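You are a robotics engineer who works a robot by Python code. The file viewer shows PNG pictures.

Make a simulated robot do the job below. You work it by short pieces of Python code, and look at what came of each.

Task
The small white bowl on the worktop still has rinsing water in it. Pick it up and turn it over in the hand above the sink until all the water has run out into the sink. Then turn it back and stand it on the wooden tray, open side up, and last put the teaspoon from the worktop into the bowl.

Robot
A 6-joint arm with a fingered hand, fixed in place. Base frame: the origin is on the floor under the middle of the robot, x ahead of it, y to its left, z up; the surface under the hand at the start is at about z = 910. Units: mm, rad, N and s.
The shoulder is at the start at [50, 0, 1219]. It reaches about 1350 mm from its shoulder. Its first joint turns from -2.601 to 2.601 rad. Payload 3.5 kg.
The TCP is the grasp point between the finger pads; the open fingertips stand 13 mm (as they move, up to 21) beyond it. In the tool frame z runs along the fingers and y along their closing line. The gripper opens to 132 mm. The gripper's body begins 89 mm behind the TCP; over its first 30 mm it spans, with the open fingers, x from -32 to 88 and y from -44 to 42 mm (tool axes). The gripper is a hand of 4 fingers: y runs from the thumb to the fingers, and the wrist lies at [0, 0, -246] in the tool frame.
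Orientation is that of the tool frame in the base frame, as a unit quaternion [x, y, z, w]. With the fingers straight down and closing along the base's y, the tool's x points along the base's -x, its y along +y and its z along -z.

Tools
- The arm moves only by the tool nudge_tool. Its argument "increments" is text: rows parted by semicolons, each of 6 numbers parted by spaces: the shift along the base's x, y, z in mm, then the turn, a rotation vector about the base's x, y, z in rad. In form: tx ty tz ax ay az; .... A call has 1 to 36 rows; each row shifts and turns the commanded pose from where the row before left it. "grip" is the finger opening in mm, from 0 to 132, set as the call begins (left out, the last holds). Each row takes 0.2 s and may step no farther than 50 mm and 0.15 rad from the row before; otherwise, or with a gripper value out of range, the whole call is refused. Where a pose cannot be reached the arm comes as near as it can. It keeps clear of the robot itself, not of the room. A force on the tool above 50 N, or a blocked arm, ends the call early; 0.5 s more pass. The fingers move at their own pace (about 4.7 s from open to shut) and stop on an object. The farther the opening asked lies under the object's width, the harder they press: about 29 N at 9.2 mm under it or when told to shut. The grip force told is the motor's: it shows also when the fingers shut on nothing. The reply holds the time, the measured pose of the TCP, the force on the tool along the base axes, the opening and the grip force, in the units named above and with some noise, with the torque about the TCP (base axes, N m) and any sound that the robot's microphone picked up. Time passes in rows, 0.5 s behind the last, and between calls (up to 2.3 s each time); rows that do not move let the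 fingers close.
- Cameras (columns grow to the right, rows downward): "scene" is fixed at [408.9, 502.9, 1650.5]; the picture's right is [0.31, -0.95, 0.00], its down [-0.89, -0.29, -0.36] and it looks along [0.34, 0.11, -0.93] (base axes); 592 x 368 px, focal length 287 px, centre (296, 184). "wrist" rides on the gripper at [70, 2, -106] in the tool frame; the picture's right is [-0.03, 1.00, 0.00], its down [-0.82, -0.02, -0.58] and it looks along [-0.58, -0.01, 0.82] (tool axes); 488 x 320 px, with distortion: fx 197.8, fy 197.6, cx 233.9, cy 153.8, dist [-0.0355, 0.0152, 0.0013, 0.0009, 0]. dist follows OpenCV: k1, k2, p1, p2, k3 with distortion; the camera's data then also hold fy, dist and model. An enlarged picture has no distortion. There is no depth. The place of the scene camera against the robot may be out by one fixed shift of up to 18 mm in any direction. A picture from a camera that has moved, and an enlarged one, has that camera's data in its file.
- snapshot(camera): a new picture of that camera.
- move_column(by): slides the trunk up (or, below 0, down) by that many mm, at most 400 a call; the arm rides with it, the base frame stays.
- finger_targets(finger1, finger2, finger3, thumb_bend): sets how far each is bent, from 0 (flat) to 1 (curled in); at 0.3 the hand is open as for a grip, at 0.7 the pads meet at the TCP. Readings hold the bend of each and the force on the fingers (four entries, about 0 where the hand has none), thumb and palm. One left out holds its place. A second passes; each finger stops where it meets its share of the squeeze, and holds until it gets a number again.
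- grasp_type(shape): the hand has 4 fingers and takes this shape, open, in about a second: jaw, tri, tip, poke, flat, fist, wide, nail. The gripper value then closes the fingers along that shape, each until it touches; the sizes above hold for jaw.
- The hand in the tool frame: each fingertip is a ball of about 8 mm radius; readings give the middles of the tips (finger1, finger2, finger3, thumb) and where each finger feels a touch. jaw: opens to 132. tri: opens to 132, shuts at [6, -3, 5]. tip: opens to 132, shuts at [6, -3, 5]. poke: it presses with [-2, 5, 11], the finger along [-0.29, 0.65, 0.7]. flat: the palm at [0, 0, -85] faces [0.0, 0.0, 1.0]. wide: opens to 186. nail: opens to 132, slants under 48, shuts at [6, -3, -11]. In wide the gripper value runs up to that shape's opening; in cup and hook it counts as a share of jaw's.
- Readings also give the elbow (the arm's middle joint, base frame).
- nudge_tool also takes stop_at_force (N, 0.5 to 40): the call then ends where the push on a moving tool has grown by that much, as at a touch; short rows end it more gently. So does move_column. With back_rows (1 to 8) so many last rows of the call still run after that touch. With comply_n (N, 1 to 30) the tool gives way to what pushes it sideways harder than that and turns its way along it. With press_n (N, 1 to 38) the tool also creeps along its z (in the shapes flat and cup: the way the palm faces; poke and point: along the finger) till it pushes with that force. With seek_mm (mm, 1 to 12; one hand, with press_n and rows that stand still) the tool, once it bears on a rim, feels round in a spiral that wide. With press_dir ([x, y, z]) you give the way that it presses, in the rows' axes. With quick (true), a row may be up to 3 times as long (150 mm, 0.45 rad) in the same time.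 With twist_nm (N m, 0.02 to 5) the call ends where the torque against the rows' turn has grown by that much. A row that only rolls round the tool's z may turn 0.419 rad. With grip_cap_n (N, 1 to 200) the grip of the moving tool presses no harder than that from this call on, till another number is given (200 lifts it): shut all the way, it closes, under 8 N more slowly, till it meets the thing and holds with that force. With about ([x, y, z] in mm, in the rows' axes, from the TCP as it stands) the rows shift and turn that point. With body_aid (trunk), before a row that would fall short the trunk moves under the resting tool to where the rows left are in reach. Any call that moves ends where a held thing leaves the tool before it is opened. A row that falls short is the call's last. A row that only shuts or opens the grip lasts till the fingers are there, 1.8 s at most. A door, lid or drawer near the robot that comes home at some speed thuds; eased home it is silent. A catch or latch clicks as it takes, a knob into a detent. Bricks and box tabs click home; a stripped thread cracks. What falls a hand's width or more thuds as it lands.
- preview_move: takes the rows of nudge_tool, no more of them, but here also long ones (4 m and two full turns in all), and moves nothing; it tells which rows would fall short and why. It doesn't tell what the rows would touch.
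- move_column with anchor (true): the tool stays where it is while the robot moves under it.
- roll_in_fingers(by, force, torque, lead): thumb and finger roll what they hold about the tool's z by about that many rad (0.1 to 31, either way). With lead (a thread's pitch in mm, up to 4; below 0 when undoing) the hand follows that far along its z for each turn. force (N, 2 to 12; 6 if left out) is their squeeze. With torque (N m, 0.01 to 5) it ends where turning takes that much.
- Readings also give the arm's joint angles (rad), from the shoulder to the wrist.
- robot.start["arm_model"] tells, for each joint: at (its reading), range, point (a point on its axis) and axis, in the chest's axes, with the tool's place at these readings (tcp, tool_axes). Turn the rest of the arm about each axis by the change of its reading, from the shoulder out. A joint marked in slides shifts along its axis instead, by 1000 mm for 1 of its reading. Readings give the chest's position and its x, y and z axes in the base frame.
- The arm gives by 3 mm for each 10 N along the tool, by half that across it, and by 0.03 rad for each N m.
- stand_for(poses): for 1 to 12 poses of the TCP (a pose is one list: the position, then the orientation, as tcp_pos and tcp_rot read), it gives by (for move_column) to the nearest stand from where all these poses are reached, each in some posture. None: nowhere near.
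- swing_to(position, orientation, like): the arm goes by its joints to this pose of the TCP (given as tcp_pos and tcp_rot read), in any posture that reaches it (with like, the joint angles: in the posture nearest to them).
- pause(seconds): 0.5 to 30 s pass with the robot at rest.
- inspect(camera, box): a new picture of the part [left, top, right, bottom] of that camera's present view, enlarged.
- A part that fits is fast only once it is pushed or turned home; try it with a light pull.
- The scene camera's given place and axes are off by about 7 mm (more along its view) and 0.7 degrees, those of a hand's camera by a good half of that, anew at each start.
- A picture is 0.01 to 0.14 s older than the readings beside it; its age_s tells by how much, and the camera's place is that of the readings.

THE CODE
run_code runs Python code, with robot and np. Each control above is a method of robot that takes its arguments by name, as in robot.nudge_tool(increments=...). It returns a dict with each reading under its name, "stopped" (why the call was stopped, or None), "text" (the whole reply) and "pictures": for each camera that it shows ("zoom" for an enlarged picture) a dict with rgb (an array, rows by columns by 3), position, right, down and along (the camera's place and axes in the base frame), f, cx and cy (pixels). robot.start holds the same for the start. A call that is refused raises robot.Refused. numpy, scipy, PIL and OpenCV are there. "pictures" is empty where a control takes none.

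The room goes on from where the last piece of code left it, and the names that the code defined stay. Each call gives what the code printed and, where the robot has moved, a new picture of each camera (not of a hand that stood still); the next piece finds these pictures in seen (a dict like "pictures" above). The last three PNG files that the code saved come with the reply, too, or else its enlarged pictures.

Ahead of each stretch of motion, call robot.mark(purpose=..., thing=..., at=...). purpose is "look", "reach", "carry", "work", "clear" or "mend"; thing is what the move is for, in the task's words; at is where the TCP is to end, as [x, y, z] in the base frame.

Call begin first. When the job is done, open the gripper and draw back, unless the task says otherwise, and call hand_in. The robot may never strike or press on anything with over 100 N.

Request:
begin()

```text
The code runs in /workdir/runs/start0.
time_s: 0.0
tcp_pos: [955.0, 140.0, 972.6]
tcp_rot: [0.0, 1.0, 0.0, 0.0]
contact_force: [0.9, 0.0, 0.8]
wrist_torque: [0.0, 0.0, -0.02]
width: 132.1
finger_force: 0.1
shape: jaw
bend: [0.3, 0.3, 0.3, 0.3]
finger forces: [0.1, 0.1, 0.1, 0.0, 0.0, 0.0]
fingertips: [[17.8, 73.8, 4.7], [-17.9, 74.0, 5.0], [-17.5, -74.3, 4.7], [17.8, -73.7, 5.1]]
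joint angles: [-0.155, 0.0, 0.192, 0.244, 0.0, -1.571, -1.415]
elbow: [857.4, 126.5, 1219.8]
trunk travel left (down, up): [-884.0, 86.0]
chest position: [-0.3, 0.2, 1218.2]
chest axes: [[1.0, 0.0, 0.0], [0.0, 1.0, 0.0], [0.0, 0.0, 1.0]]
at 0 s; pictures: scene, wrist
```

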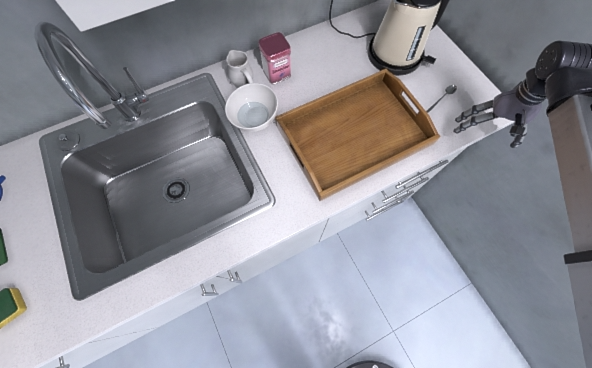

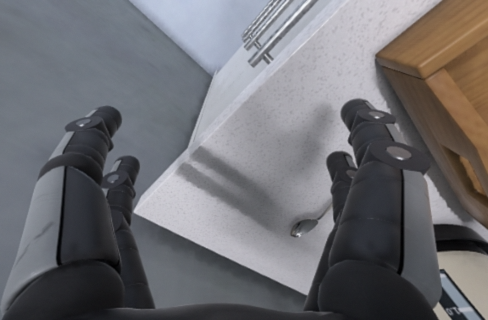

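```python
import json
s=robot.start
print({k:v for k,v in s.items() if k not in('pictures','text')})
for c,p in s['pictures'].items():
    print(c,{k:v for k,v in p.items() if k!='rgb'})
r=robot.inspect(camera='scene',box=[205,35,305,135])
print({k:v for k,v in r['pictures']['zoom'].items() if k!='rgb'}, r['pictures']['zoom']['rgb'].shape)
zb=r['pictures']['zoom']
r=robot.inspect(camera='scene',box=[380,55,480,155]); zs=r['pictures']['zoom']
r=robot.inspect(camera='scene',box=[0,0,300,310]); zk=r['pictures']['zoom']
```

```text
{'stopped': None, 'time_s': 0.0, 'tcp_pos': [955.0, 140.0, 972.6], 'tcp_rot': [0.0, 1.0, 0.0, 0.0], 'contact_force': [0.9, 0.0, 0.8], 'wrist_torque': [0.0, 0.0, -0.02], 'width': 132.1, 'finger_force': 0.1, 'shape': 'jaw', 'bend': [0.3, 0.3, 0.3, 0.3], 'finger forces': [0.1, 0.1, 0.1, 0.0, 0.0, 0.0], 'fingertips': [[17.8, 73.8, 4.7], [-17.9, 74.0, 5.0], [-17.5, -74.3, 4.7], [17.8, -73.7, 5.1]], 'joint angles': [-0.155, 0.0, 0.192, 0.244, 0.0, -1.571, -1.415], 'elbow': [857.4, 126.5, 1219.8], 'trunk travel left (down, up)': [-884.0, 86.0], 'chest position': [-0.3, 0.2, 1218.2], 'chest axes': [[1.0, 0.0, 0.0], [0.0, 1.0, 0.0], [0.0, 0.0, 1.0]], 'arm_model': {'at': [-0.15464, 0.0, 0.19129, 0.244, -0.00017, -1.5708, -1.41616], 'range': [[-2.56563, 2.56563], [0.0, 0.0], [0.0, 0.31416], [0.0, 0.31416], [-2.86234, 2.86234], [-2.00713, 2.00713], [-3.00197, 3.00197]], 'point': [[50.0, 0.0, -110.0], [50.0, 0.0, 0.0], [594.7, 84.9, 0.0], [855.6, 125.6, 0.0], [855.6, 125.6, 0.0], [954.4, 141.0, 0.0], [954.4, 141.0, -65.0]], 'axis': [[0.0, 0.0, -1.0], [0.0, 0.0, 0.0], [0.9881, 0.154, 0.0], [0.9881, 0.154, 0.0], [0.9881, 0.154, 0.0], [0.154, -0.9881, 0.0001], [0.0, -0.0001, -1.0]], 'slides': [False, False, True, True, False, False, False], 'tcp': [954.4, 141.0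, -246.3], 'tool_axes': [[-1.0, 0.0, 0.0], [0.0, 1.0, -0.0001], [0.0, -0.0001, -1.0]]}}
scene {'position': array([ 408.9,  502.9, 1650.5]), 'right': array([ 0.3087, -0.9511,  0.    ]), 'down': array([-0.8883, -0.2883, -0.3575]), 'along': array([ 0.3401,  0.1104, -0.9339]), 'f': 287.3, 'cx': 296.0, 'cy': 184.0, 'age_s': 0.091}
wrist {'position': array([ 884.7,  141.2, 1080.6]), 'right': array([2.510e-02, 9.997e-01, 3.000e-04]), 'down': array([ 0.8164, -0.0207,  0.5772]), 'along': array([ 0.577 , -0.0142, -0.8166]), 'f': 197.8, 'cx': 233.9, 'cy': 153.8, 'fy': 197.6, 'dist': array([-0.0355,  0.0152,  0.0013,  0.0009,  0.    ]), 'model': 'radial', 'age_s': 0.037}
{'position': array([ 408.9,  502.9, 1650.5]), 'right': array([ 0.3087, -0.9511,  0.    ]), 'down': array([-0.8883, -0.2883, -0.3575]), 'along': array([ 0.3401,  0.1104, -0.9339]), 'f': 1057.2, 'cx': 446.9, 'cy': 548.3, 'age_s': 0.091} (368, 592, 3)
at 0 s; pictures: 002_zoom.png, 003_zoom.png, 004_zoom.png
```

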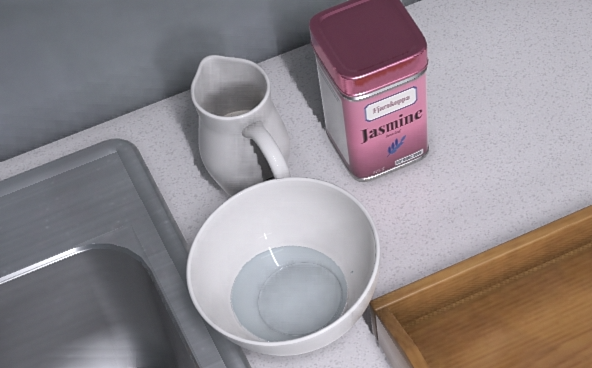

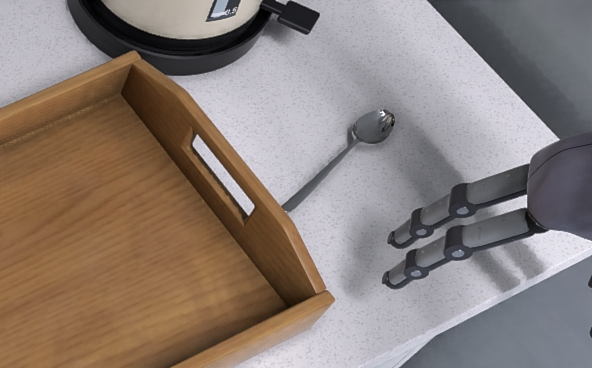

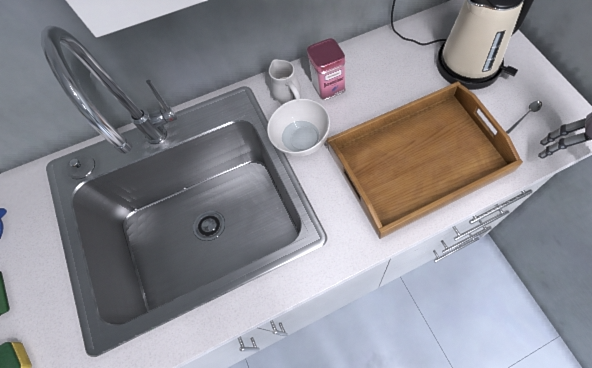

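```python
import cv2
from PIL import Image, ImageDraw
from scipy.spatial.transform import Rotation as Rot
np.set_printoptions(precision=3,suppress=True,linewidth=150)
def ray(p,u,v):
    if 'dist' in p and p.get('dist') is not None:
        K=np.array([[p['f'],0,p['cx']],[0,p.get('fy',p['f']),p['cy']],[0,0,1]])
        x,y=cv2.undistortPoints(np.array([[[u,v]]],float),K,np.array(p['dist'],float))[0,0]
    else:
        x=(u-p['cx'])/p['f']; y=(v-p['cy'])/p.get('fy',p['f'])
    d=np.array(p['along'])+x*np.array(p['right'])+y*np.array(p['down'])
    return np.array(p['position'],float),d/np.linalg.norm(d)
def onz(p,u,v,z):
    o,d=ray(p,u,v); return o+d*(z-o[2])/d[2]
def proj(p,P):
    P=np.atleast_2d(P)-np.array(p['position'])
    x=P@np.array(p['right']);y=P@np.array(p['down']);z=P@np.array(p['along'])
    x=x/z;y=y/z
    if 'dist' in p and p.get('dist') is not None:
        k1,k2,p1,p2,k3=p['dist'];r2=x*x+y*y;f=1+k1*r2+k2*r2*r2+k3*r2**3
        x,y=x*f+2*p1*x*y+p2*(r2+2*x*x),y*f+p1*(r2+2*y*y)+2*p2*x*y
    return np.c_[p['cx']+p['f']*x,p['cy']+p.get('fy',p['f'])*y]
def tri(obs):
    A=np.zeros((3,3));b=np.zeros(3)
    for p,u,v in obs:
        o,d=ray(p,u,v);M=np.eye(3)-np.outer(d,d);A+=M;b+=M@o
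    X=np.linalg.solve(A,b)
    return X,[np.linalg.norm(np.cross(X-ray(p,u,v)[0],ray(p,u,v)[1])) for p,u,v in obs]
sc=s['pictures']['scene'];w0=s['pictures']['wrist']
for n,uv in dict(sinkFL=(77,299),sinkFR=(276,203),sinkBR=(210,72),sinkBL=(39,138),ctrFR=(517,123),ctrF=(300,232),ctrF2=(100,331),back=(100,110)).items():
    print(n,onz(sc,*uv,910))
print('spoon bowl',tri([(zs,374,126),(w0,303,228)]))
print('tray corner',tri([(zs,333,297),(w0,377,57)]))
print('ctr corner',onz(w0,134,212,910))
for z in (950,960,970,980):
    pts=np.array([onz(zb,u,v,z) for u,v in [(187,272),(380,250),(290,177),(275,345),(215,207),(350,310),(215,325),(355,200)]])
    A=np.c_[2*pts[:,:2],np.ones(len(pts))];c=np.linalg.lstsq(A,(pts[:,:2]**2).sum(1),rcond=None)[0]
    print(z,c[:2],np.sqrt(c[2]+c[0]**2+c[1]**2))
r=robot.inspect(camera='scene',box=[215,75,290,136]); zb2=r['pictures']['zoom']
r=robot.inspect(camera='wrist',box=[260,180,360,250]); zw=r['pictures']['zoom']
r=robot.inspect(camera='scene',box=[265,60,450,205]); zt=r['pictures']['zoom']
```

```text
sinkFL [236.474 997.938 910.   ]
sinkFR [609.862 624.734 910.   ]
sinkBR [962.491 975.878 910.   ]
sinkBL [ 583.06  1353.794  910.   ]
ctrFR [1070.147   19.585  910.   ]
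ctrF [554.959 539.41  910.   ]
ctrF2 [193.406 908.512 910.   ]
back [ 724.077 1236.092  910.   ]
spoon bowl (array([1121.731,  228.203,  922.566]), [np.float64(0.5415500841141747), np.float64(0.5415500841144734)])
tray corner (array([918.36 , 241.628, 941.825]), [np.float64(11.7583306727357), np.float64(11.758330672735656)])
ctr corner [1098.053    0.782  910.   ]
950 [858.608 785.784] 77.46110328431082
960 [852.188 781.746] 76.35530594978592
970 [845.768 777.707] 75.2495086152381
980 [839.348 773.669] 74.14371128070952
at 0 s; pictures: 005_zoom.png, 006_zoom.png, 007_zoom.png
```

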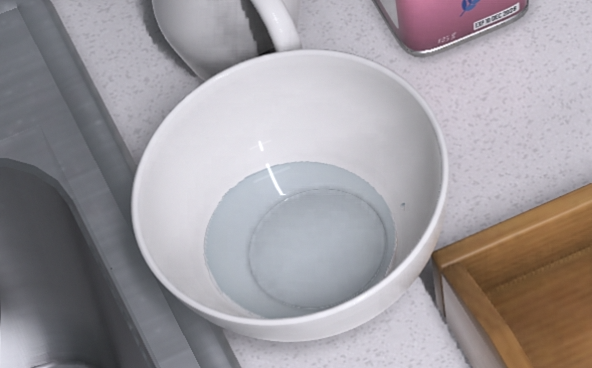

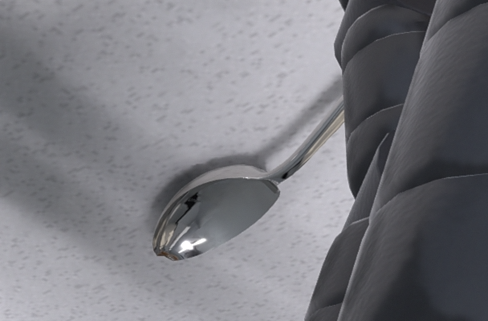

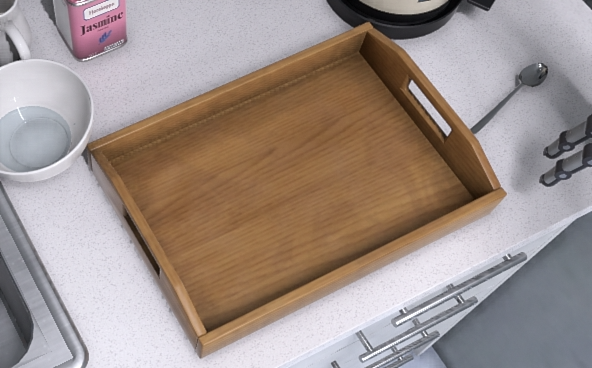

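```python
for inc in ["0 0 50 0 0 0","0 0 80 0 0 0","0 0 150 0 0 0","0 0 -50 0 0 0","0 0 -300 0 0 0","0 0 80 0 0 0; 0 0 0 0 -0.8 0", "0 0 80 0 0 0; -300 600 0 0 -1.5 0"]:
    r=robot.preview_move(increments=inc);print(inc,'->',r['text'])
r=robot.inspect(camera='scene',box=[445,60,560,155]); zh=r['pictures']['zoom']
r=robot.inspect(camera='scene',box=[440,20,592,200]); zh2=r['pictures']['zoom']
r=robot.inspect(camera='wrist',box=[290,80,470,320]); zh3=r['pictures']['zoom']
```

```text
0 0 50 0 0 0 -> would fall short: row 1 (row 1: the arm can't take that pose from this posture; short by 51.0 mm and 0.0 rad; the last pose is in reach with the trunk moved by 50.0 mm; with body_aid the robot looks for a place from which the rows are in reach)
fingertips at the last pose, as now bent (base frame): [[936.0, 215.0, 1018.0], [972.0, 215.0, 1018.0], [972.0, 67.0, 1018.0], [936.0, 67.0, 1018.0]]
0 0 80 0 0 0 -> would fall short: row 1 (row 1: the arm can't take that pose from this posture; short by 81.0 mm and 0.0 rad; no clear posture reaches the last pose from here; with body_aid the robot looks for a place from which the rows are in reach)
fingertips at the last pose, as now bent (base frame): [[936.0, 215.0, 1048.0], [972.0, 215.0, 1048.0], [972.0, 67.0, 1048.0], [936.0, 67.0, 1048.0]]
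0 0 150 0 0 0 -> would fall short: row 1 (row 1: the arm can't take that pose from this posture; short by 151.0 mm and 0.0 rad; no clear posture reaches the last pose from here; with body_aid the robot looks for a place from which the rows are in reach)
fingertips at the last pose, as now bent (base frame): [[936.0, 215.0, 1118.0], [972.0, 215.0, 1118.0], [972.0, 67.0, 1118.0], [936.0, 67.0, 1118.0]]
0 0 -50 0 0 0 -> would fall short: row 1 (row 1: the arm can't take that pose from this posture; short by 49.0 mm and 0.0 rad; the last pose is in reach with the trunk moved by -50.0 mm; with body_aid the robot looks for a place from which the rows are in reach)
fingertips at the last pose, as now bent (base frame): [[936.0, 215.0, 918.0], [972.0, 215.0, 918.0], [972.0, 67.0, 918.0], [936.0, 67.0, 918.0]]
0 0 -300 0 0 0 -> would fall short: row 1 (row 1: the arm can't take that pose from this posture; short by 299.0 mm and 0.0 rad; the last pose is in reach with the trunk moved by -300.0 mm; with body_aid the robot looks for a place from which the rows are in reach)
fingertips at the last pose, as now bent (base frame): [[936.0, 215.0, 668.0], [972.0, 215.0, 668.0], [972.0, 67.0, 668.0], [936.0, 67.0, 668.0]]
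0 0 80 0 0 0; 0 0 0 0 -0.8 0 -> would fall short: row 1, 2 (row 1: the arm can't take that pose from this posture; short by 81.0 mm and 0.0 rad; no clear posture reaches the last pose from here; it does with the tool turned by [-0.175, 0.0, -0.192] rad about the base axes; with body_aid the robot looks for a place from which the rows are in reach)
fingertips at the last pose, as now bent (base frame): [[945.0, 215.0, 1036.0], [970.0, 215.0, 1062.0], [970.0, 67.0, 1062.0], [945.0, 67.0, 1036.0]]
0 0 80 0 0 0; -300 600 0 0 -1.5 0 -> would fall short: row 1, 2 (row 1: the arm can't take that pose from this posture; short by 81.0 mm and 0.0 rad; the last pose is in reach with the trunk moved by -150.0 mm; with body_aid the robot looks for a place from which the rows are in reach)
fingertips at the last pose, as now bent (base frame): [[658.0, 815.0, 1034.0], [661.0, 815.0, 1070.0], [661.0, 667.0, 1070.0], [658.0, 667.0, 1034.0]]
at 0 s; pictures: scene, wrist, 015_zoom.png, 016_zoom.png, 017_zoom.png
```

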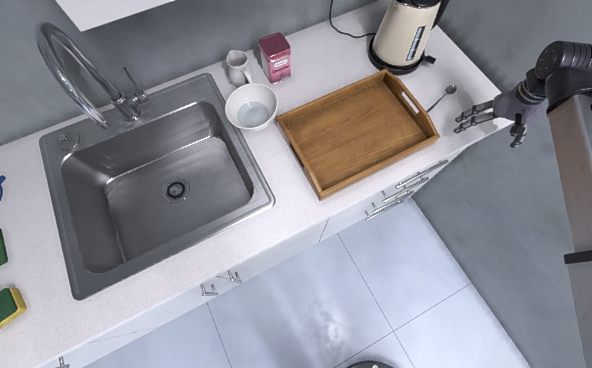

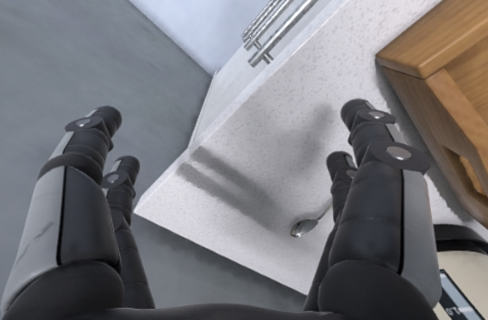

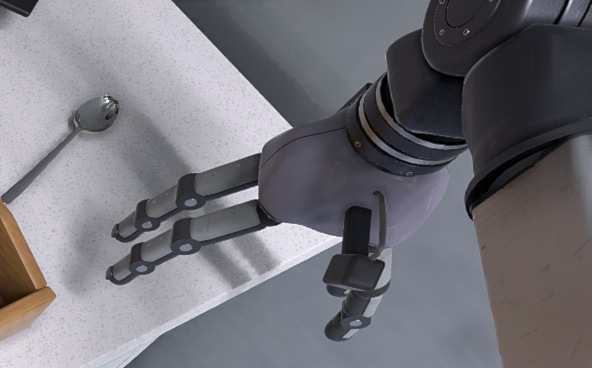

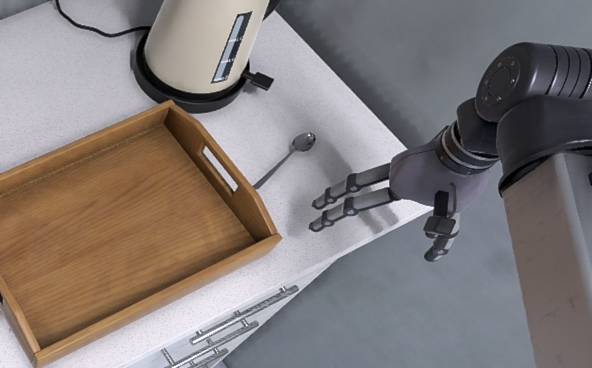

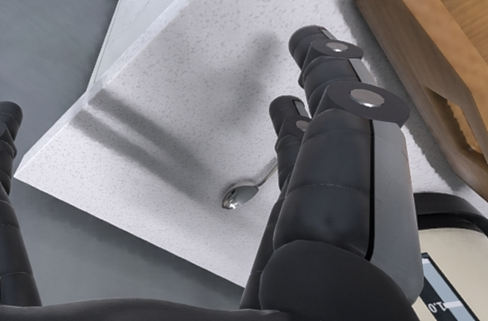

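```python
R0=Rot.from_quat(s['tcp_rot']).as_matrix();P0=np.array(s['tcp_pos'])
def ontool(p,u,v,x,R=R0,P=P0):
    o,d=ray(p,u,v);o=R.T@(o-P);d=R.T@d
    return o+d*(x-o[0])/d[0]
print('cam tool',R0.T@(zh3['position']-P0))
print('PIP',ontool(zh3,366,97,28),'DIP',ontool(zh3,337,47,27),'tip',ontool(zh3,312,45,18))
print('f2 DIP',ontool(zh3,302,125,-9),'tip',ontool(zh3,286,110,-18))
print('th PIP',ontool(w0,85,123,27),ontool(w0,112,178,-9),ontool(w0,107,118,18),ontool(w0,127,166,-18))
tips=np.array(s['fingertips'])@R0.T+P0
print(proj(zh,tips))
print(proj(zh3,tips))
A=np.array([1,1,0])/2**.5;B=np.array([-1,1,0])/2**.5
def ab(P): return np.array([P@A,P@B,P[2]])
# rim fit
im=zb2['rgb'];Image.fromarray(im).resize((1184,736),Image.LANCZOS).save('b2.png')
r=robot.inspect(camera='scene',box=[212,28,302,92]); zj=r['pictures']['zoom'];Image.fromarray(zj['rgb']).resize((1184,736),Image.LANCZOS).save('j.png')
r=robot.inspect(camera='scene',box=[15,0,215,150]); zf=r['pictures']['zoom'];Image.fromarray(zf['rgb']).resize((1184,736),Image.LANCZOS).save('f.png')
```

```text
cam tool [  70.3    1.2 -108. ]
PIP [ 28.     60.428 -49.292] DIP [ 27.     73.497 -14.49 ] tip [18.    78.444  7.822]
f2 DIP [ -9.     69.481 -18.628] tip [-18.     74.621   3.984]
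th PIP [ 27.    -77.567 -15.944] [ -9.    -75.583 -18.719] [ 18.    -83.208   9.767] [-18.    -79.577   4.336]
[[116.881 279.19 ]
 [122.306 238.156]
 [336.591 294.231]
 [332.639 336.747]]
[[305.308  48.353]
 [284.113 108.744]
 [ 14.624 113.905]
 [ -7.448  55.273]]
at 0 s; pictures: b2.png, j.png, f.png
```

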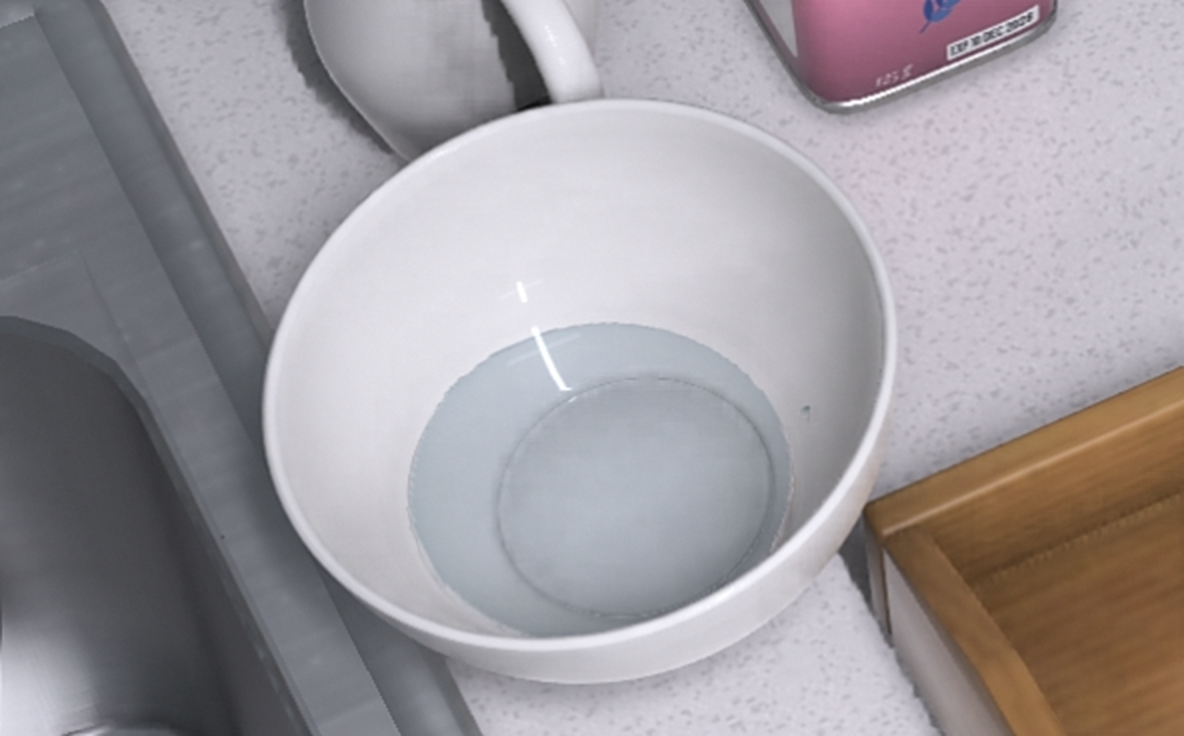

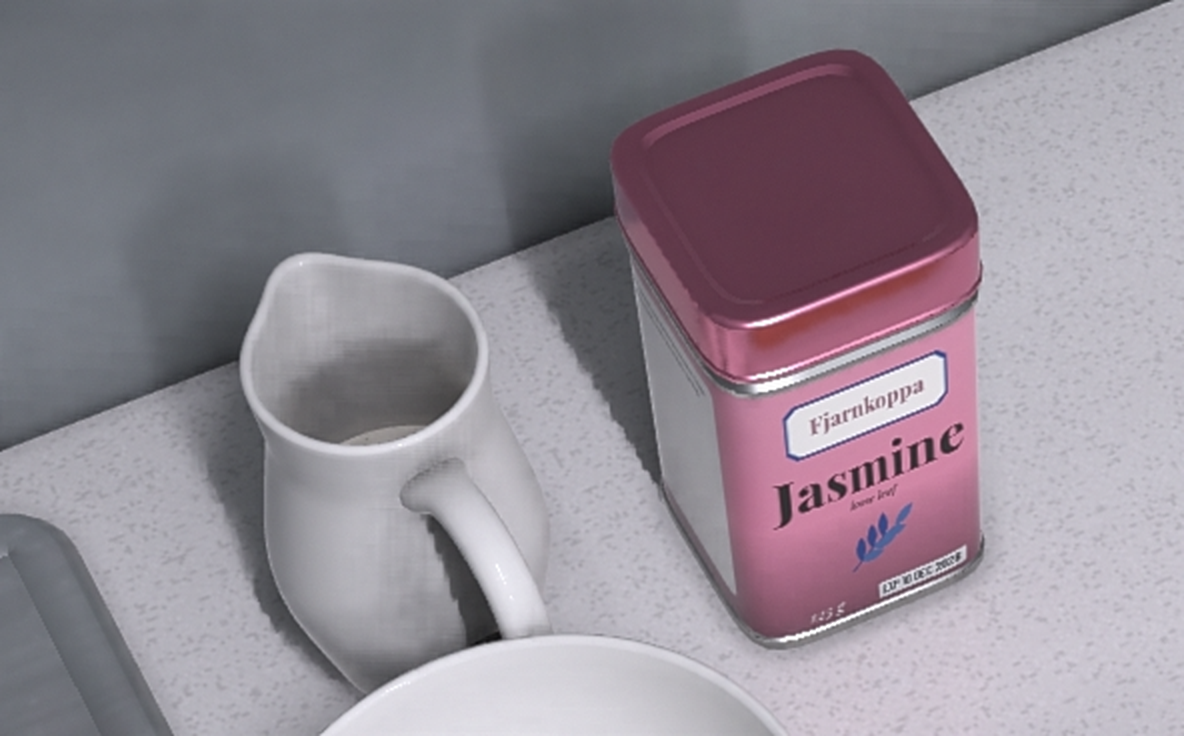

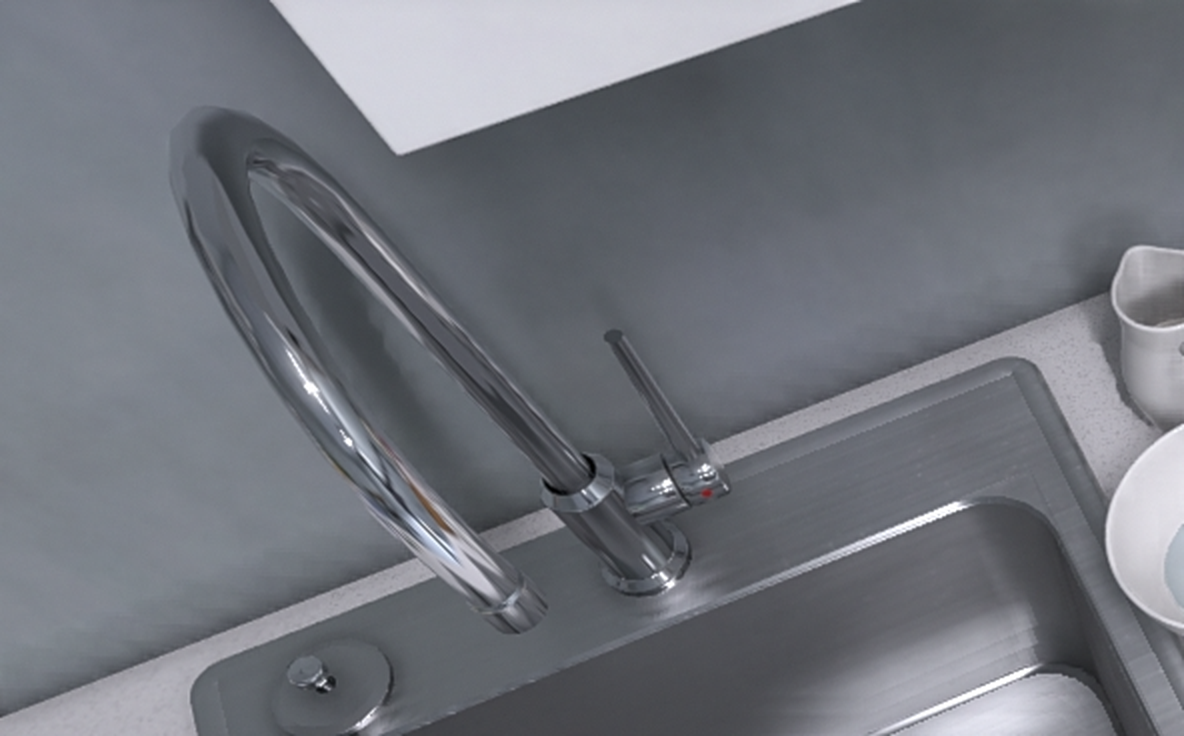

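```python
from scipy.optimize import least_squares
rim=np.array([(263,420),(280,330),(330,240),(410,162),(520,113),(620,99),(720,114),(800,155),(865,225),(897,320),(885,410),(835,505),(750,580),(650,630),(540,652),(440,640),(350,592),(290,515)])/2
wat=np.array([(408,490),(425,425),(470,372),(535,335),(610,322),(690,342),(760,395),(793,470),(780,540),(435,575),(490,620)])/2
flo=np.array([(498,505),(520,440),(570,395),(650,376),(730,400),(772,470),(752,545),(620,615),(550,598),(510,555)])/2
def circ(p,uv,z):
    pts=np.array([onz(p,u,v,z) for u,v in uv]);M=np.c_[2*pts[:,:2],np.ones(len(pts))]
    c=np.linalg.lstsq(M,(pts[:,:2]**2).sum(1),rcond=None)[0];r=np.sqrt(c[2]+c[0]**2+c[1]**2)
    return c[:2],r,np.std(np.linalg.norm(pts[:,:2]-c[:2],axis=1))
for z in (915,918,921):print('floor',z,circ(zb2,flo,z))
for z in (930,935,940):print('water',z,circ(zb2,wat,z))
for z in (975,980,985,990,995):print('rim',z,circ(zb2,rim,z))
print('tin base',[ab(onz(zj,u/2,v/2,910)) for u,v in [(770,648),(985,560),(665,500)]])
for z in (1020,1040,1050):print('tin top',ab(onz(zj,735/2,328/2,z)))
for z in (990,1010,1030):print('jug top',ab(onz(zj,365/2,355/2,z)),'handle',ab(onz(zj,490/2,560/2,z-30)))
print('tap base',ab(onz(zf,647/2,558/2,913)))
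for z in (1050,1100,1150,1200):print('spout',ab(onz(zf,520/2,615/2,z)))
for z in (1300,1400,1450):print('cab',ab(onz(zf,200,77,z)))
print('sink in',[ab(onz(zk,u,v,912)) for u,v in [(100,325),(300,235),(255,122),(72,187),(200,287),(278,175),(85,260),(160,152)]])
for z in (950,960):print('tray',[ab(onz(zt,u,v,z)) for u,v in [(87,146),(368,22),(507,192),(200,345)]])
print('tray base',ab(onz(zt,200,358,910)),'floor',[ab(onz(zt,u,v,918)) for u,v in [(358,52),(473,198)]])
```

```text
floor 915 (array([848.57 , 772.116]), np.float64(34.79818897463878), np.float64(0.8292909127389911))
floor 918 (array([846.776, 771.018]), np.float64(34.65625210595458), np.float64(0.8259083529317349))
floor 921 (array([844.983, 769.919]), np.float64(34.51431523726232), np.float64(0.8225257931244995))
water 930 (array([840.111, 776.035]), np.float64(46.853711647707556), np.float64(0.5440307796953545))
water 935 (array([837.119, 774.14 ]), np.float64(46.52856444679865), np.float64(0.5402554099542677))
water 940 (array([834.126, 772.244]), np.float64(46.20341724592772), np.float64(0.5364800402131035))
rim 975 (array([841.805, 774.82 ]), np.float64(75.01314366148526), np.float64(2.6287442416589983))
rim 980 (array([838.601, 772.807]), np.float64(74.45790203556832), np.float64(2.6092864752514577))
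rim 985 (array([835.397, 770.795]), np.float64(73.90266040965042), np.float64(2.589828708843917))
rim 990 (array([832.192, 768.782]), np.float64(73.34741878372836), np.float64(2.57037094243637))
rim 995 (array([828.988, 766.769]), np.float64(72.7921771578164), np.float64(2.5509131760288337))
tin base [array([1233.855, -149.932,  910.   ]), array([1234.018, -216.597,  910.   ]), array([1293.97 , -145.618,  910.   ])]
tin top [1238.197 -151.761 1020.   ]
tin top [1219.372 -144.839 1040.   ]
tin top [1209.96  -141.378 1050.   ]
jug top [1301.508  -73.667  990.   ] handle [1252.944  -82.338  960.   ]
jug top [1281.621  -69.424 1010.   ] handle [1235.328  -78.027  980.   ]
jug top [1261.734  -65.181 1030.   ] handle [1217.712  -73.717 1000.   ]
tap base [1325.737  277.999  913.   ]
spout [1195.002  303.761 1050.   ]
spout [1149.185  284.003 1100.   ]
spout [1103.368  264.245 1150.   ]
spout [1057.551  244.487 1200.   ]
cab [1162.794  197.096 1300.   ]
cab [1014.989  159.827 1400.   ]
cab [ 941.087  141.193 1450.   ]
sink in [array([922.549, 509.256, 912.   ]), array([913.745,  60.65 , 912.   ]), array([1249.636,   39.396,  912.   ]), array([1273.708,  499.58 ,  912.   ]), array([903.819, 300.274, 912.   ]), array([1078.842,   45.958,  912.   ]), array([1076.823,  508.63 ,  912.   ]), array([1273.213,  284.329,  912.   ])]
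tray [array([1092.45 ,  -94.799,  950.   ]), array([1097.136, -475.438,  950.   ]), array([ 829.021, -480.587,  950.   ]), array([826.763, -94.652, 950.   ])]
tray [array([1086.058,  -92.496,  960.   ]), array([1090.678, -467.702,  960.   ]), array([ 826.39 , -472.777,  960.   ]), array([824.165, -92.352, 960.   ])]
tray base [824.372 -96.851 910.   ] floor [array([1083.681, -462.84 ,  918.   ]), array([ 848.771, -466.031,  918.   ])]
at 0 s; pictures: none, as the robot has not moved
```

```python
def rect(p,c,z,half=110,sc_=4,grid=20):
    n=int(2*half*sc_);g=(np.arange(n)+.5)/sc_-half
    bb,aa=np.meshgrid(c[1]-g,c[0]-g)
    P=aa[...,None]*A+bb[...,None]*B+np.array([0,0,z])
    uv=proj(p,P.reshape(-1,3)).reshape(n,n,2).astype(np.float32)-.5
    im=Image.fromarray(cv2.remap(np.ascontiguousarray(p['rgb']),uv[...,0],uv[...,1],cv2.INTER_CUBIC));d=ImageDraw.Draw(im,'RGBA')
    for v in range(int((c[0]-half)//grid+1)*grid,int(c[0]+half),grid):
        y=(c[0]+half-v)*sc_;d.line([0,y,n,y],fill=(255,0,0,60));d.text((2,y),str(v),fill=(255,0,0,255))
    for v in range(int((c[1]-half)//grid+1)*grid,int(c[1]+half),grid):
        x=(c[1]+half-v)*sc_;d.line([x,0,x,n],fill=(255,0,0,60));d.text((x,2),str(v),fill=(255,0,0,255))
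    return im
rect(zb2,(1140,-46),980).save('r.png')
pts=np.array([ab(onz(zb2,u,v,980)) for u,v in rim]);c=ab(np.r_[circ(zb2,rim,980)[0],980])
print(c);d=pts-c;print(np.c_[np.degrees(np.arctan2(d[:,1],d[:,0])),np.hypot(d[:,0],d[:,1])])
```

```text
[1139.438  -46.523  980.   ]
[[  74.71    73.718]
 [  55.001   71.105]
 [  32.875   70.349]
 [  10.078   72.446]
 [ -12.657   74.472]
 [ -30.918   76.458]
 [ -49.208   77.598]
 [ -66.224   77.206]
 [ -85.589   75.906]
 [-107.162   74.007]
 [-126.845   71.771]
 [-149.357   70.965]
 [-171.442   71.119]
 [ 168.331   73.524]
 [ 149.36    76.751]
 [ 132.527   78.441]
 [ 114.465   77.953]
 [  95.479   75.629]]
at 0 s; pictures: r.png
```

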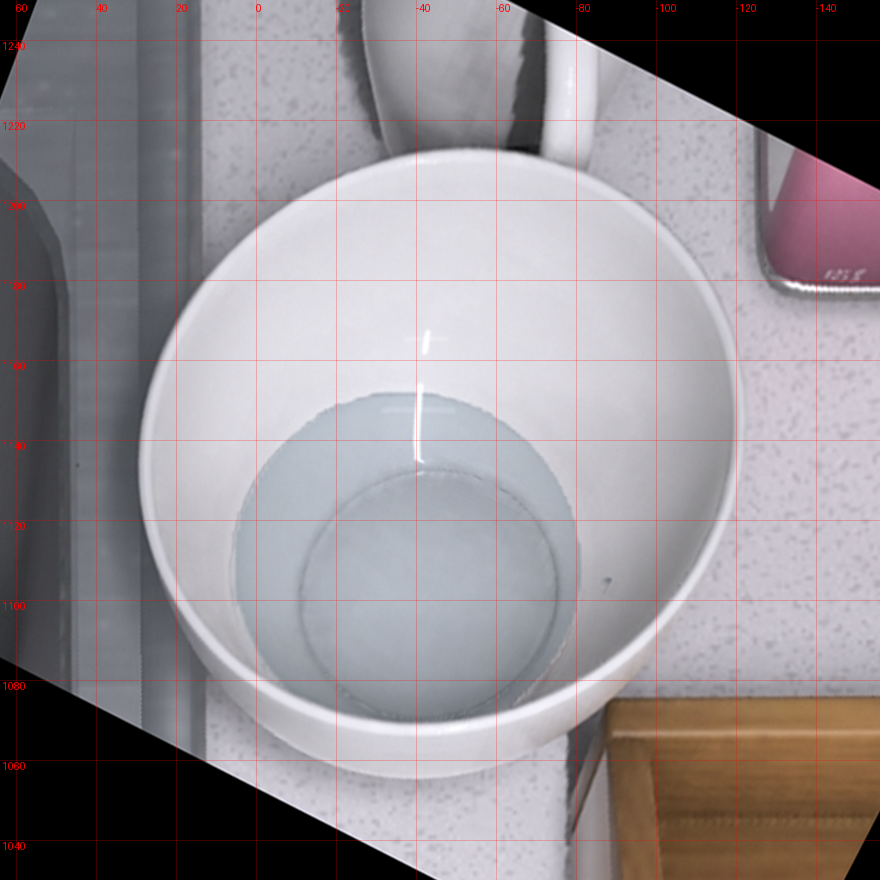

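```python
from scipy.ndimage import map_coordinates,gaussian_filter
def fit_tilt(obs,z=None,x0=None):
    def unpack(x):
        C=x[0]*A+x[1]*B+np.array([0,0,z if z is not None else x[5]]);n=x[3]*A+x[4]*B+np.array([0,0,1.]);return C,n/np.linalg.norm(n),x[2]
    def f(x):
        C,n,r=unpack(x);e=[]
        for p,uv in obs:
            for u,v in uv:
                o,d=ray(p,u,v);X=o+d*((C-o)@n)/(d@n);e.append(np.linalg.norm(X-C)-r)
        return e
    q=least_squares(f,x0 if x0 is not None else [1140,-46,70,0,0]+([] if z is not None else [980]));return q.x,np.std(q.fun)
print('rim',fit_tilt([(zb2,rim)],980))
print('floor',fit_tilt([(zb2,flo)],920))
print('water',fit_tilt([(zb2,wat)],930))
r=robot.inspect(camera='scene',box=[240,105,295,140]); zc=r['pictures']['zoom'];Image.fromarray(zc['rgb']).resize((1184,736),Image.LANCZOS).save('c.png')
```

```text
rim (array([1139.645,  -45.528,   74.818,    0.038,    0.122]), np.float64(0.4544608079649402))
floor (array([1142.85 ,  -53.128,   34.572,    0.024,    0.09 ]), np.float64(0.17672315837105015))
water (array([1142.421,  -45.409,   46.737,   -0.023,   -0.033]), np.float64(0.32314404021103366))
at 0 s; pictures: c.png
```

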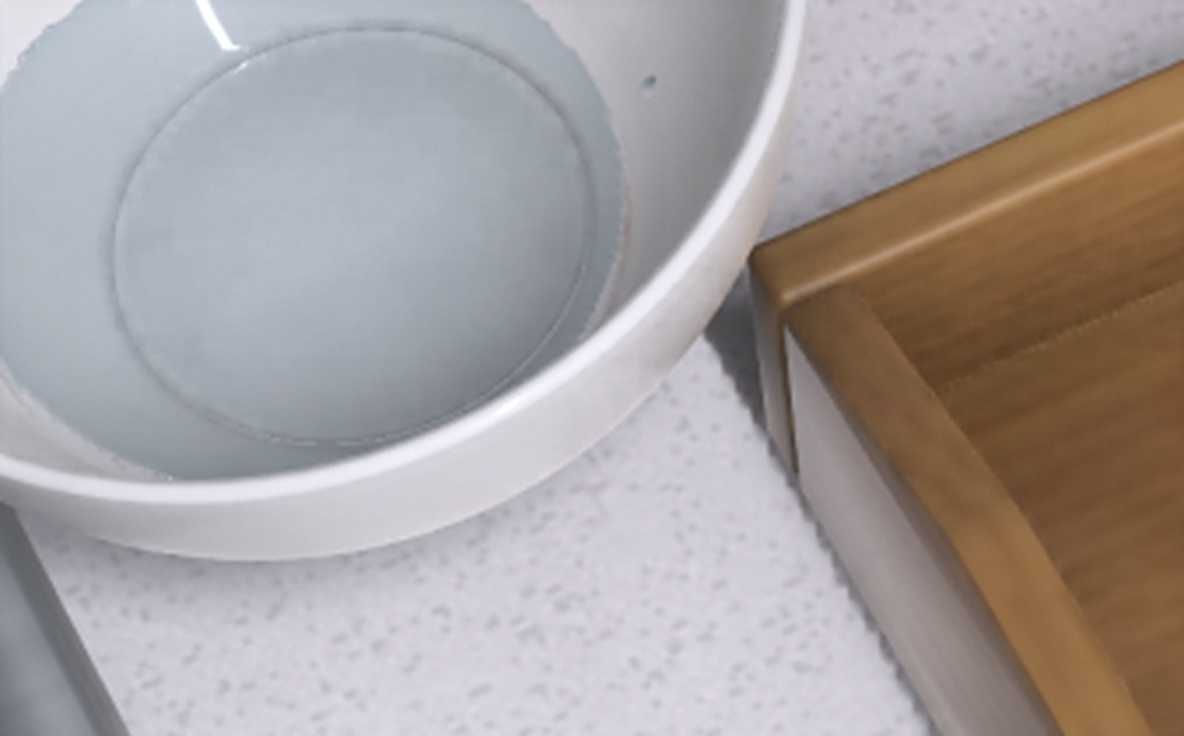

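```python
def zoom(cam,box,name=None,k=2):
    p=robot.inspect(camera=cam,box=[int(round(v)) for v in box])['pictures']['zoom']
    if name:
        h,w=p['rgb'].shape[:2];Image.fromarray(p['rgb']).resize((w*k,h*k),Image.LANCZOS).save(name)
    return p
def bright(p,name,g=0.55,k=2):
    h,w=p['rgb'].shape[:2];Image.fromarray((255*(p['rgb']/255.)**g).astype(np.uint8)).resize((w*k,h*k),Image.LANCZOS).save(name)
f_r=zoom('wrist',[310,90,445,190]);bright(f_r,'fr.png')
f_l=zoom('wrist',[30,95,165,195]);bright(f_l,'fl.png')
f_s=zoom('scene',[448,90,536,152]);bright(f_s,'fs.png')
```

```text
at 0 s; pictures: fr.png, fl.png, fs.png
```

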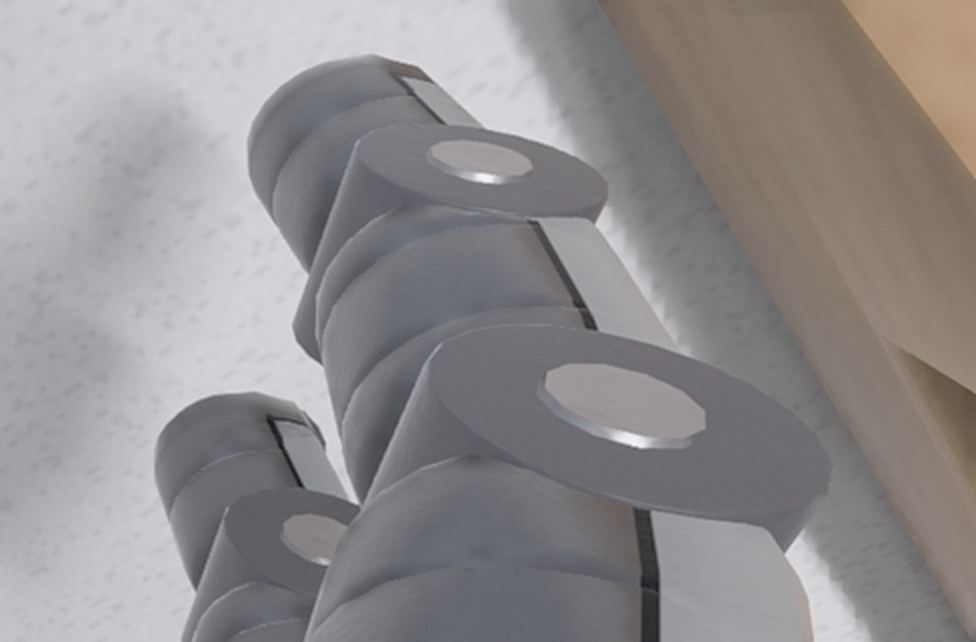

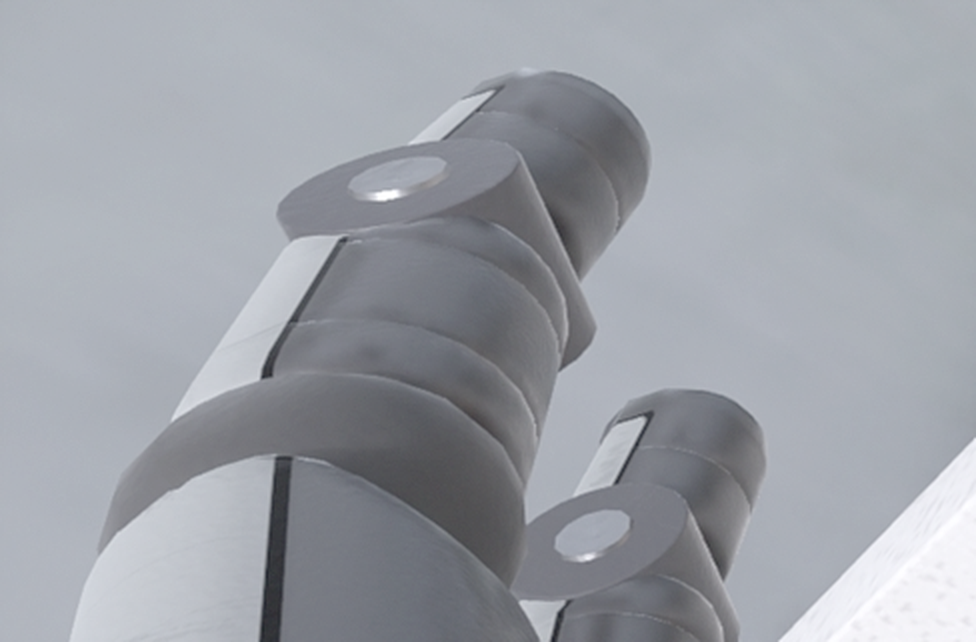

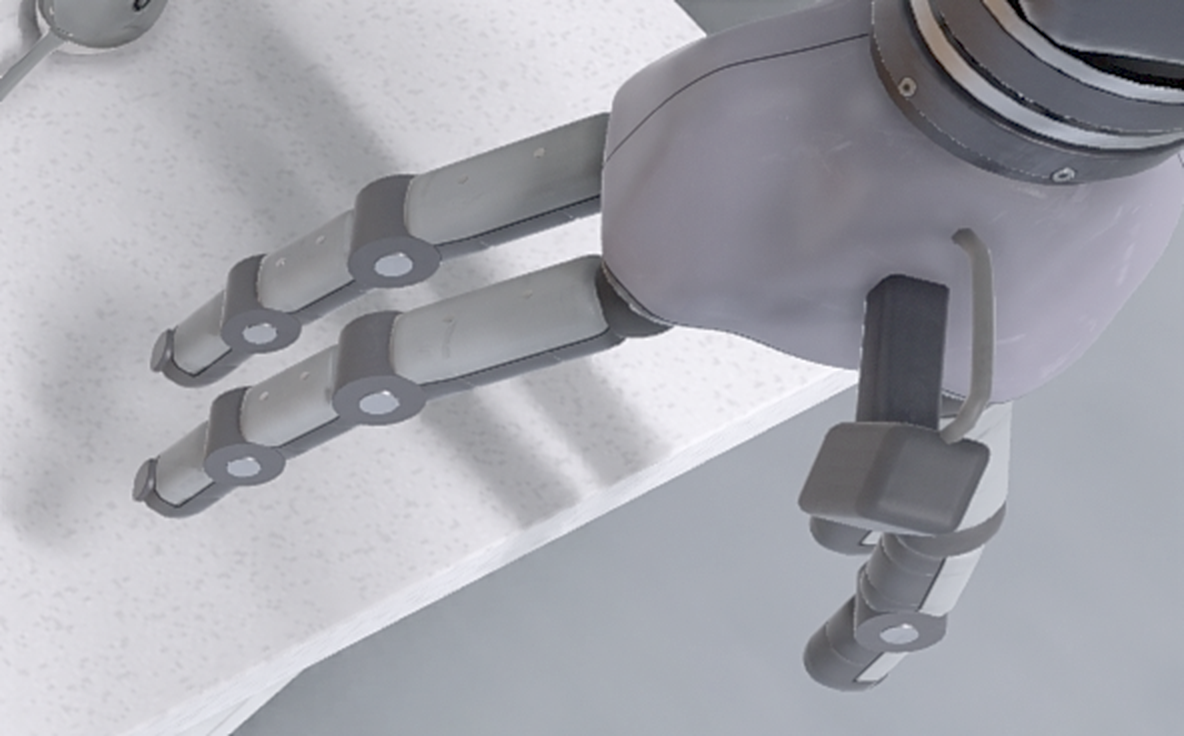

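```python
print('scene f1 PIP',ontool(f_s,379/2,402/2,29),'DIP',ontool(f_s,243/2,467/2,28),'tip',ontool(f_s,178/2,485/2,18),'base',ontool(f_s,632/2,305/2,30))
print('scene f2 PIP',ontool(f_s,393/2,264/2,-7),'DIP',ontool(f_s,259/2,333/2,-8),'tip',ontool(f_s,195/2,355/2,-18))
print('scene th DIP',ontool(f_s,900/2,633/2,28),'tip',ontool(f_s,845/2,657/2,18))
print('wr f1 PIP',ontool(f_r,624/2,402/2,29),'DIP',ontool(f_r,480/2,159/2,28))
print('wr f2 DIP',ontool(f_r,320/2,537/2,-8),'th',ontool(f_l,398/2,175/2,28),'f3',ontool(f_l,592/2,534/2,-8))
print(proj(f_r,tips)*2,proj(f_l,tips)*2,proj(f_s,tips)*2)
```

```text
scene f1 PIP [ 29.     61.041 -58.644] DIP [ 28.     72.025 -25.951] tip [18.    74.728 -1.528] base [  30.      38.541 -105.585]
scene f2 PIP [ -7.     61.638 -58.801] DIP [ -8.     72.674 -26.379] tip [-18.     75.311  -2.076]
scene th DIP [ 28.    -66.37  -28.176] tip [ 18.    -71.603  -2.989]
wr f1 PIP [ 29.     59.262 -50.733] DIP [ 28.     72.147 -16.077]
wr f2 DIP [ -8.     69.2   -19.965] th [ 28.    -77.463 -16.767] f3 [ -8.    -73.861 -20.083]
[[  328.467   168.568]
 [  226.964   457.784]
 [-1063.638   482.5  ]
 [-1169.34    201.709]] [[2114.023  137.345]
 [2012.927  425.398]
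 [ 727.512  450.016]
 [ 622.235  170.353]] [[167.709 499.457]
 [184.334 373.701]
 [841.055 545.554]
 [828.943 675.853]]
at 0 s; pictures: none, as the robot has not moved
```

```python
def corr(p,x):
    q=dict(p);M=np.c_[p['right'],p['down'],p['along']]
    q['position']=np.array(p['position'])+M@x[:3];M2=M@Rot.from_rotvec(x[3:6]).as_matrix()
    q['right'],q['down'],q['along']=M2.T;return q
sil={0:(f_r,[(248,150),(262,108),(300,72),(340,58),(255,185)]),1:(f_r,[(154,460),(165,425),(200,399),(240,393)]),
     3:(f_l,[(651,160),(638,118),(600,85),(555,71),(643,195)]),2:(f_l,[(767,455),(757,420),(722,396),(680,389)])}
def res(x):
    e=[];y1,z1,r,xo=x[6:10]
    for p,uv,X in [(f_r,(480,159),(18+xo,y1,z1)),(f_r,(320,537),(-18+xo,y1,z1)),(f_l,(398,175),(18+xo,-y1,z1)),(f_l,(592,534),(-18+xo,-y1,z1))]:
        o,d=ray(corr(p,x),uv[0]/2,uv[1]/2);e+=list(np.cross(R0@np.array(X)+P0-o,d)/.25)
    T=np.array([[18,74,5],[-18,74,5],[-18,-74,5],[18,-74,5]])@R0.T+P0
    for i,(p,l) in sil.items():
        for u,v in l:
            o,d=ray(corr(p,x),u/2,v/2);e.append((np.linalg.norm(np.cross(T[i]-o,d))-r)/.7)
    return np.r_[e,x[:3]/3.5,x[3:6]/.006,(r-8)/.4,(xo-10.5)/1]
q=least_squares(res,[0]*6+[70,-19,8,10]);print(q.x,np.std(q.fun));WC=q.x[:6]
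print('cam in tool',R0.T@(corr(w0,WC)['position']-P0))
wt=zoom('wrist',[350,0,488,230],'wt.png')
st=zoom('scene',[365,60,465,150],'st.png')
sk=zoom('scene',[90,110,290,260],'sk.png')
```

```text
[  2.717  -0.151   5.908  -0.001  -0.002   0.001  68.203 -19.486   7.919  10.274] 0.5116540132527745
cam in tool [  66.946    3.835 -103.09 ]
at 0 s; pictures: wt.png, st.png, sk.png
```

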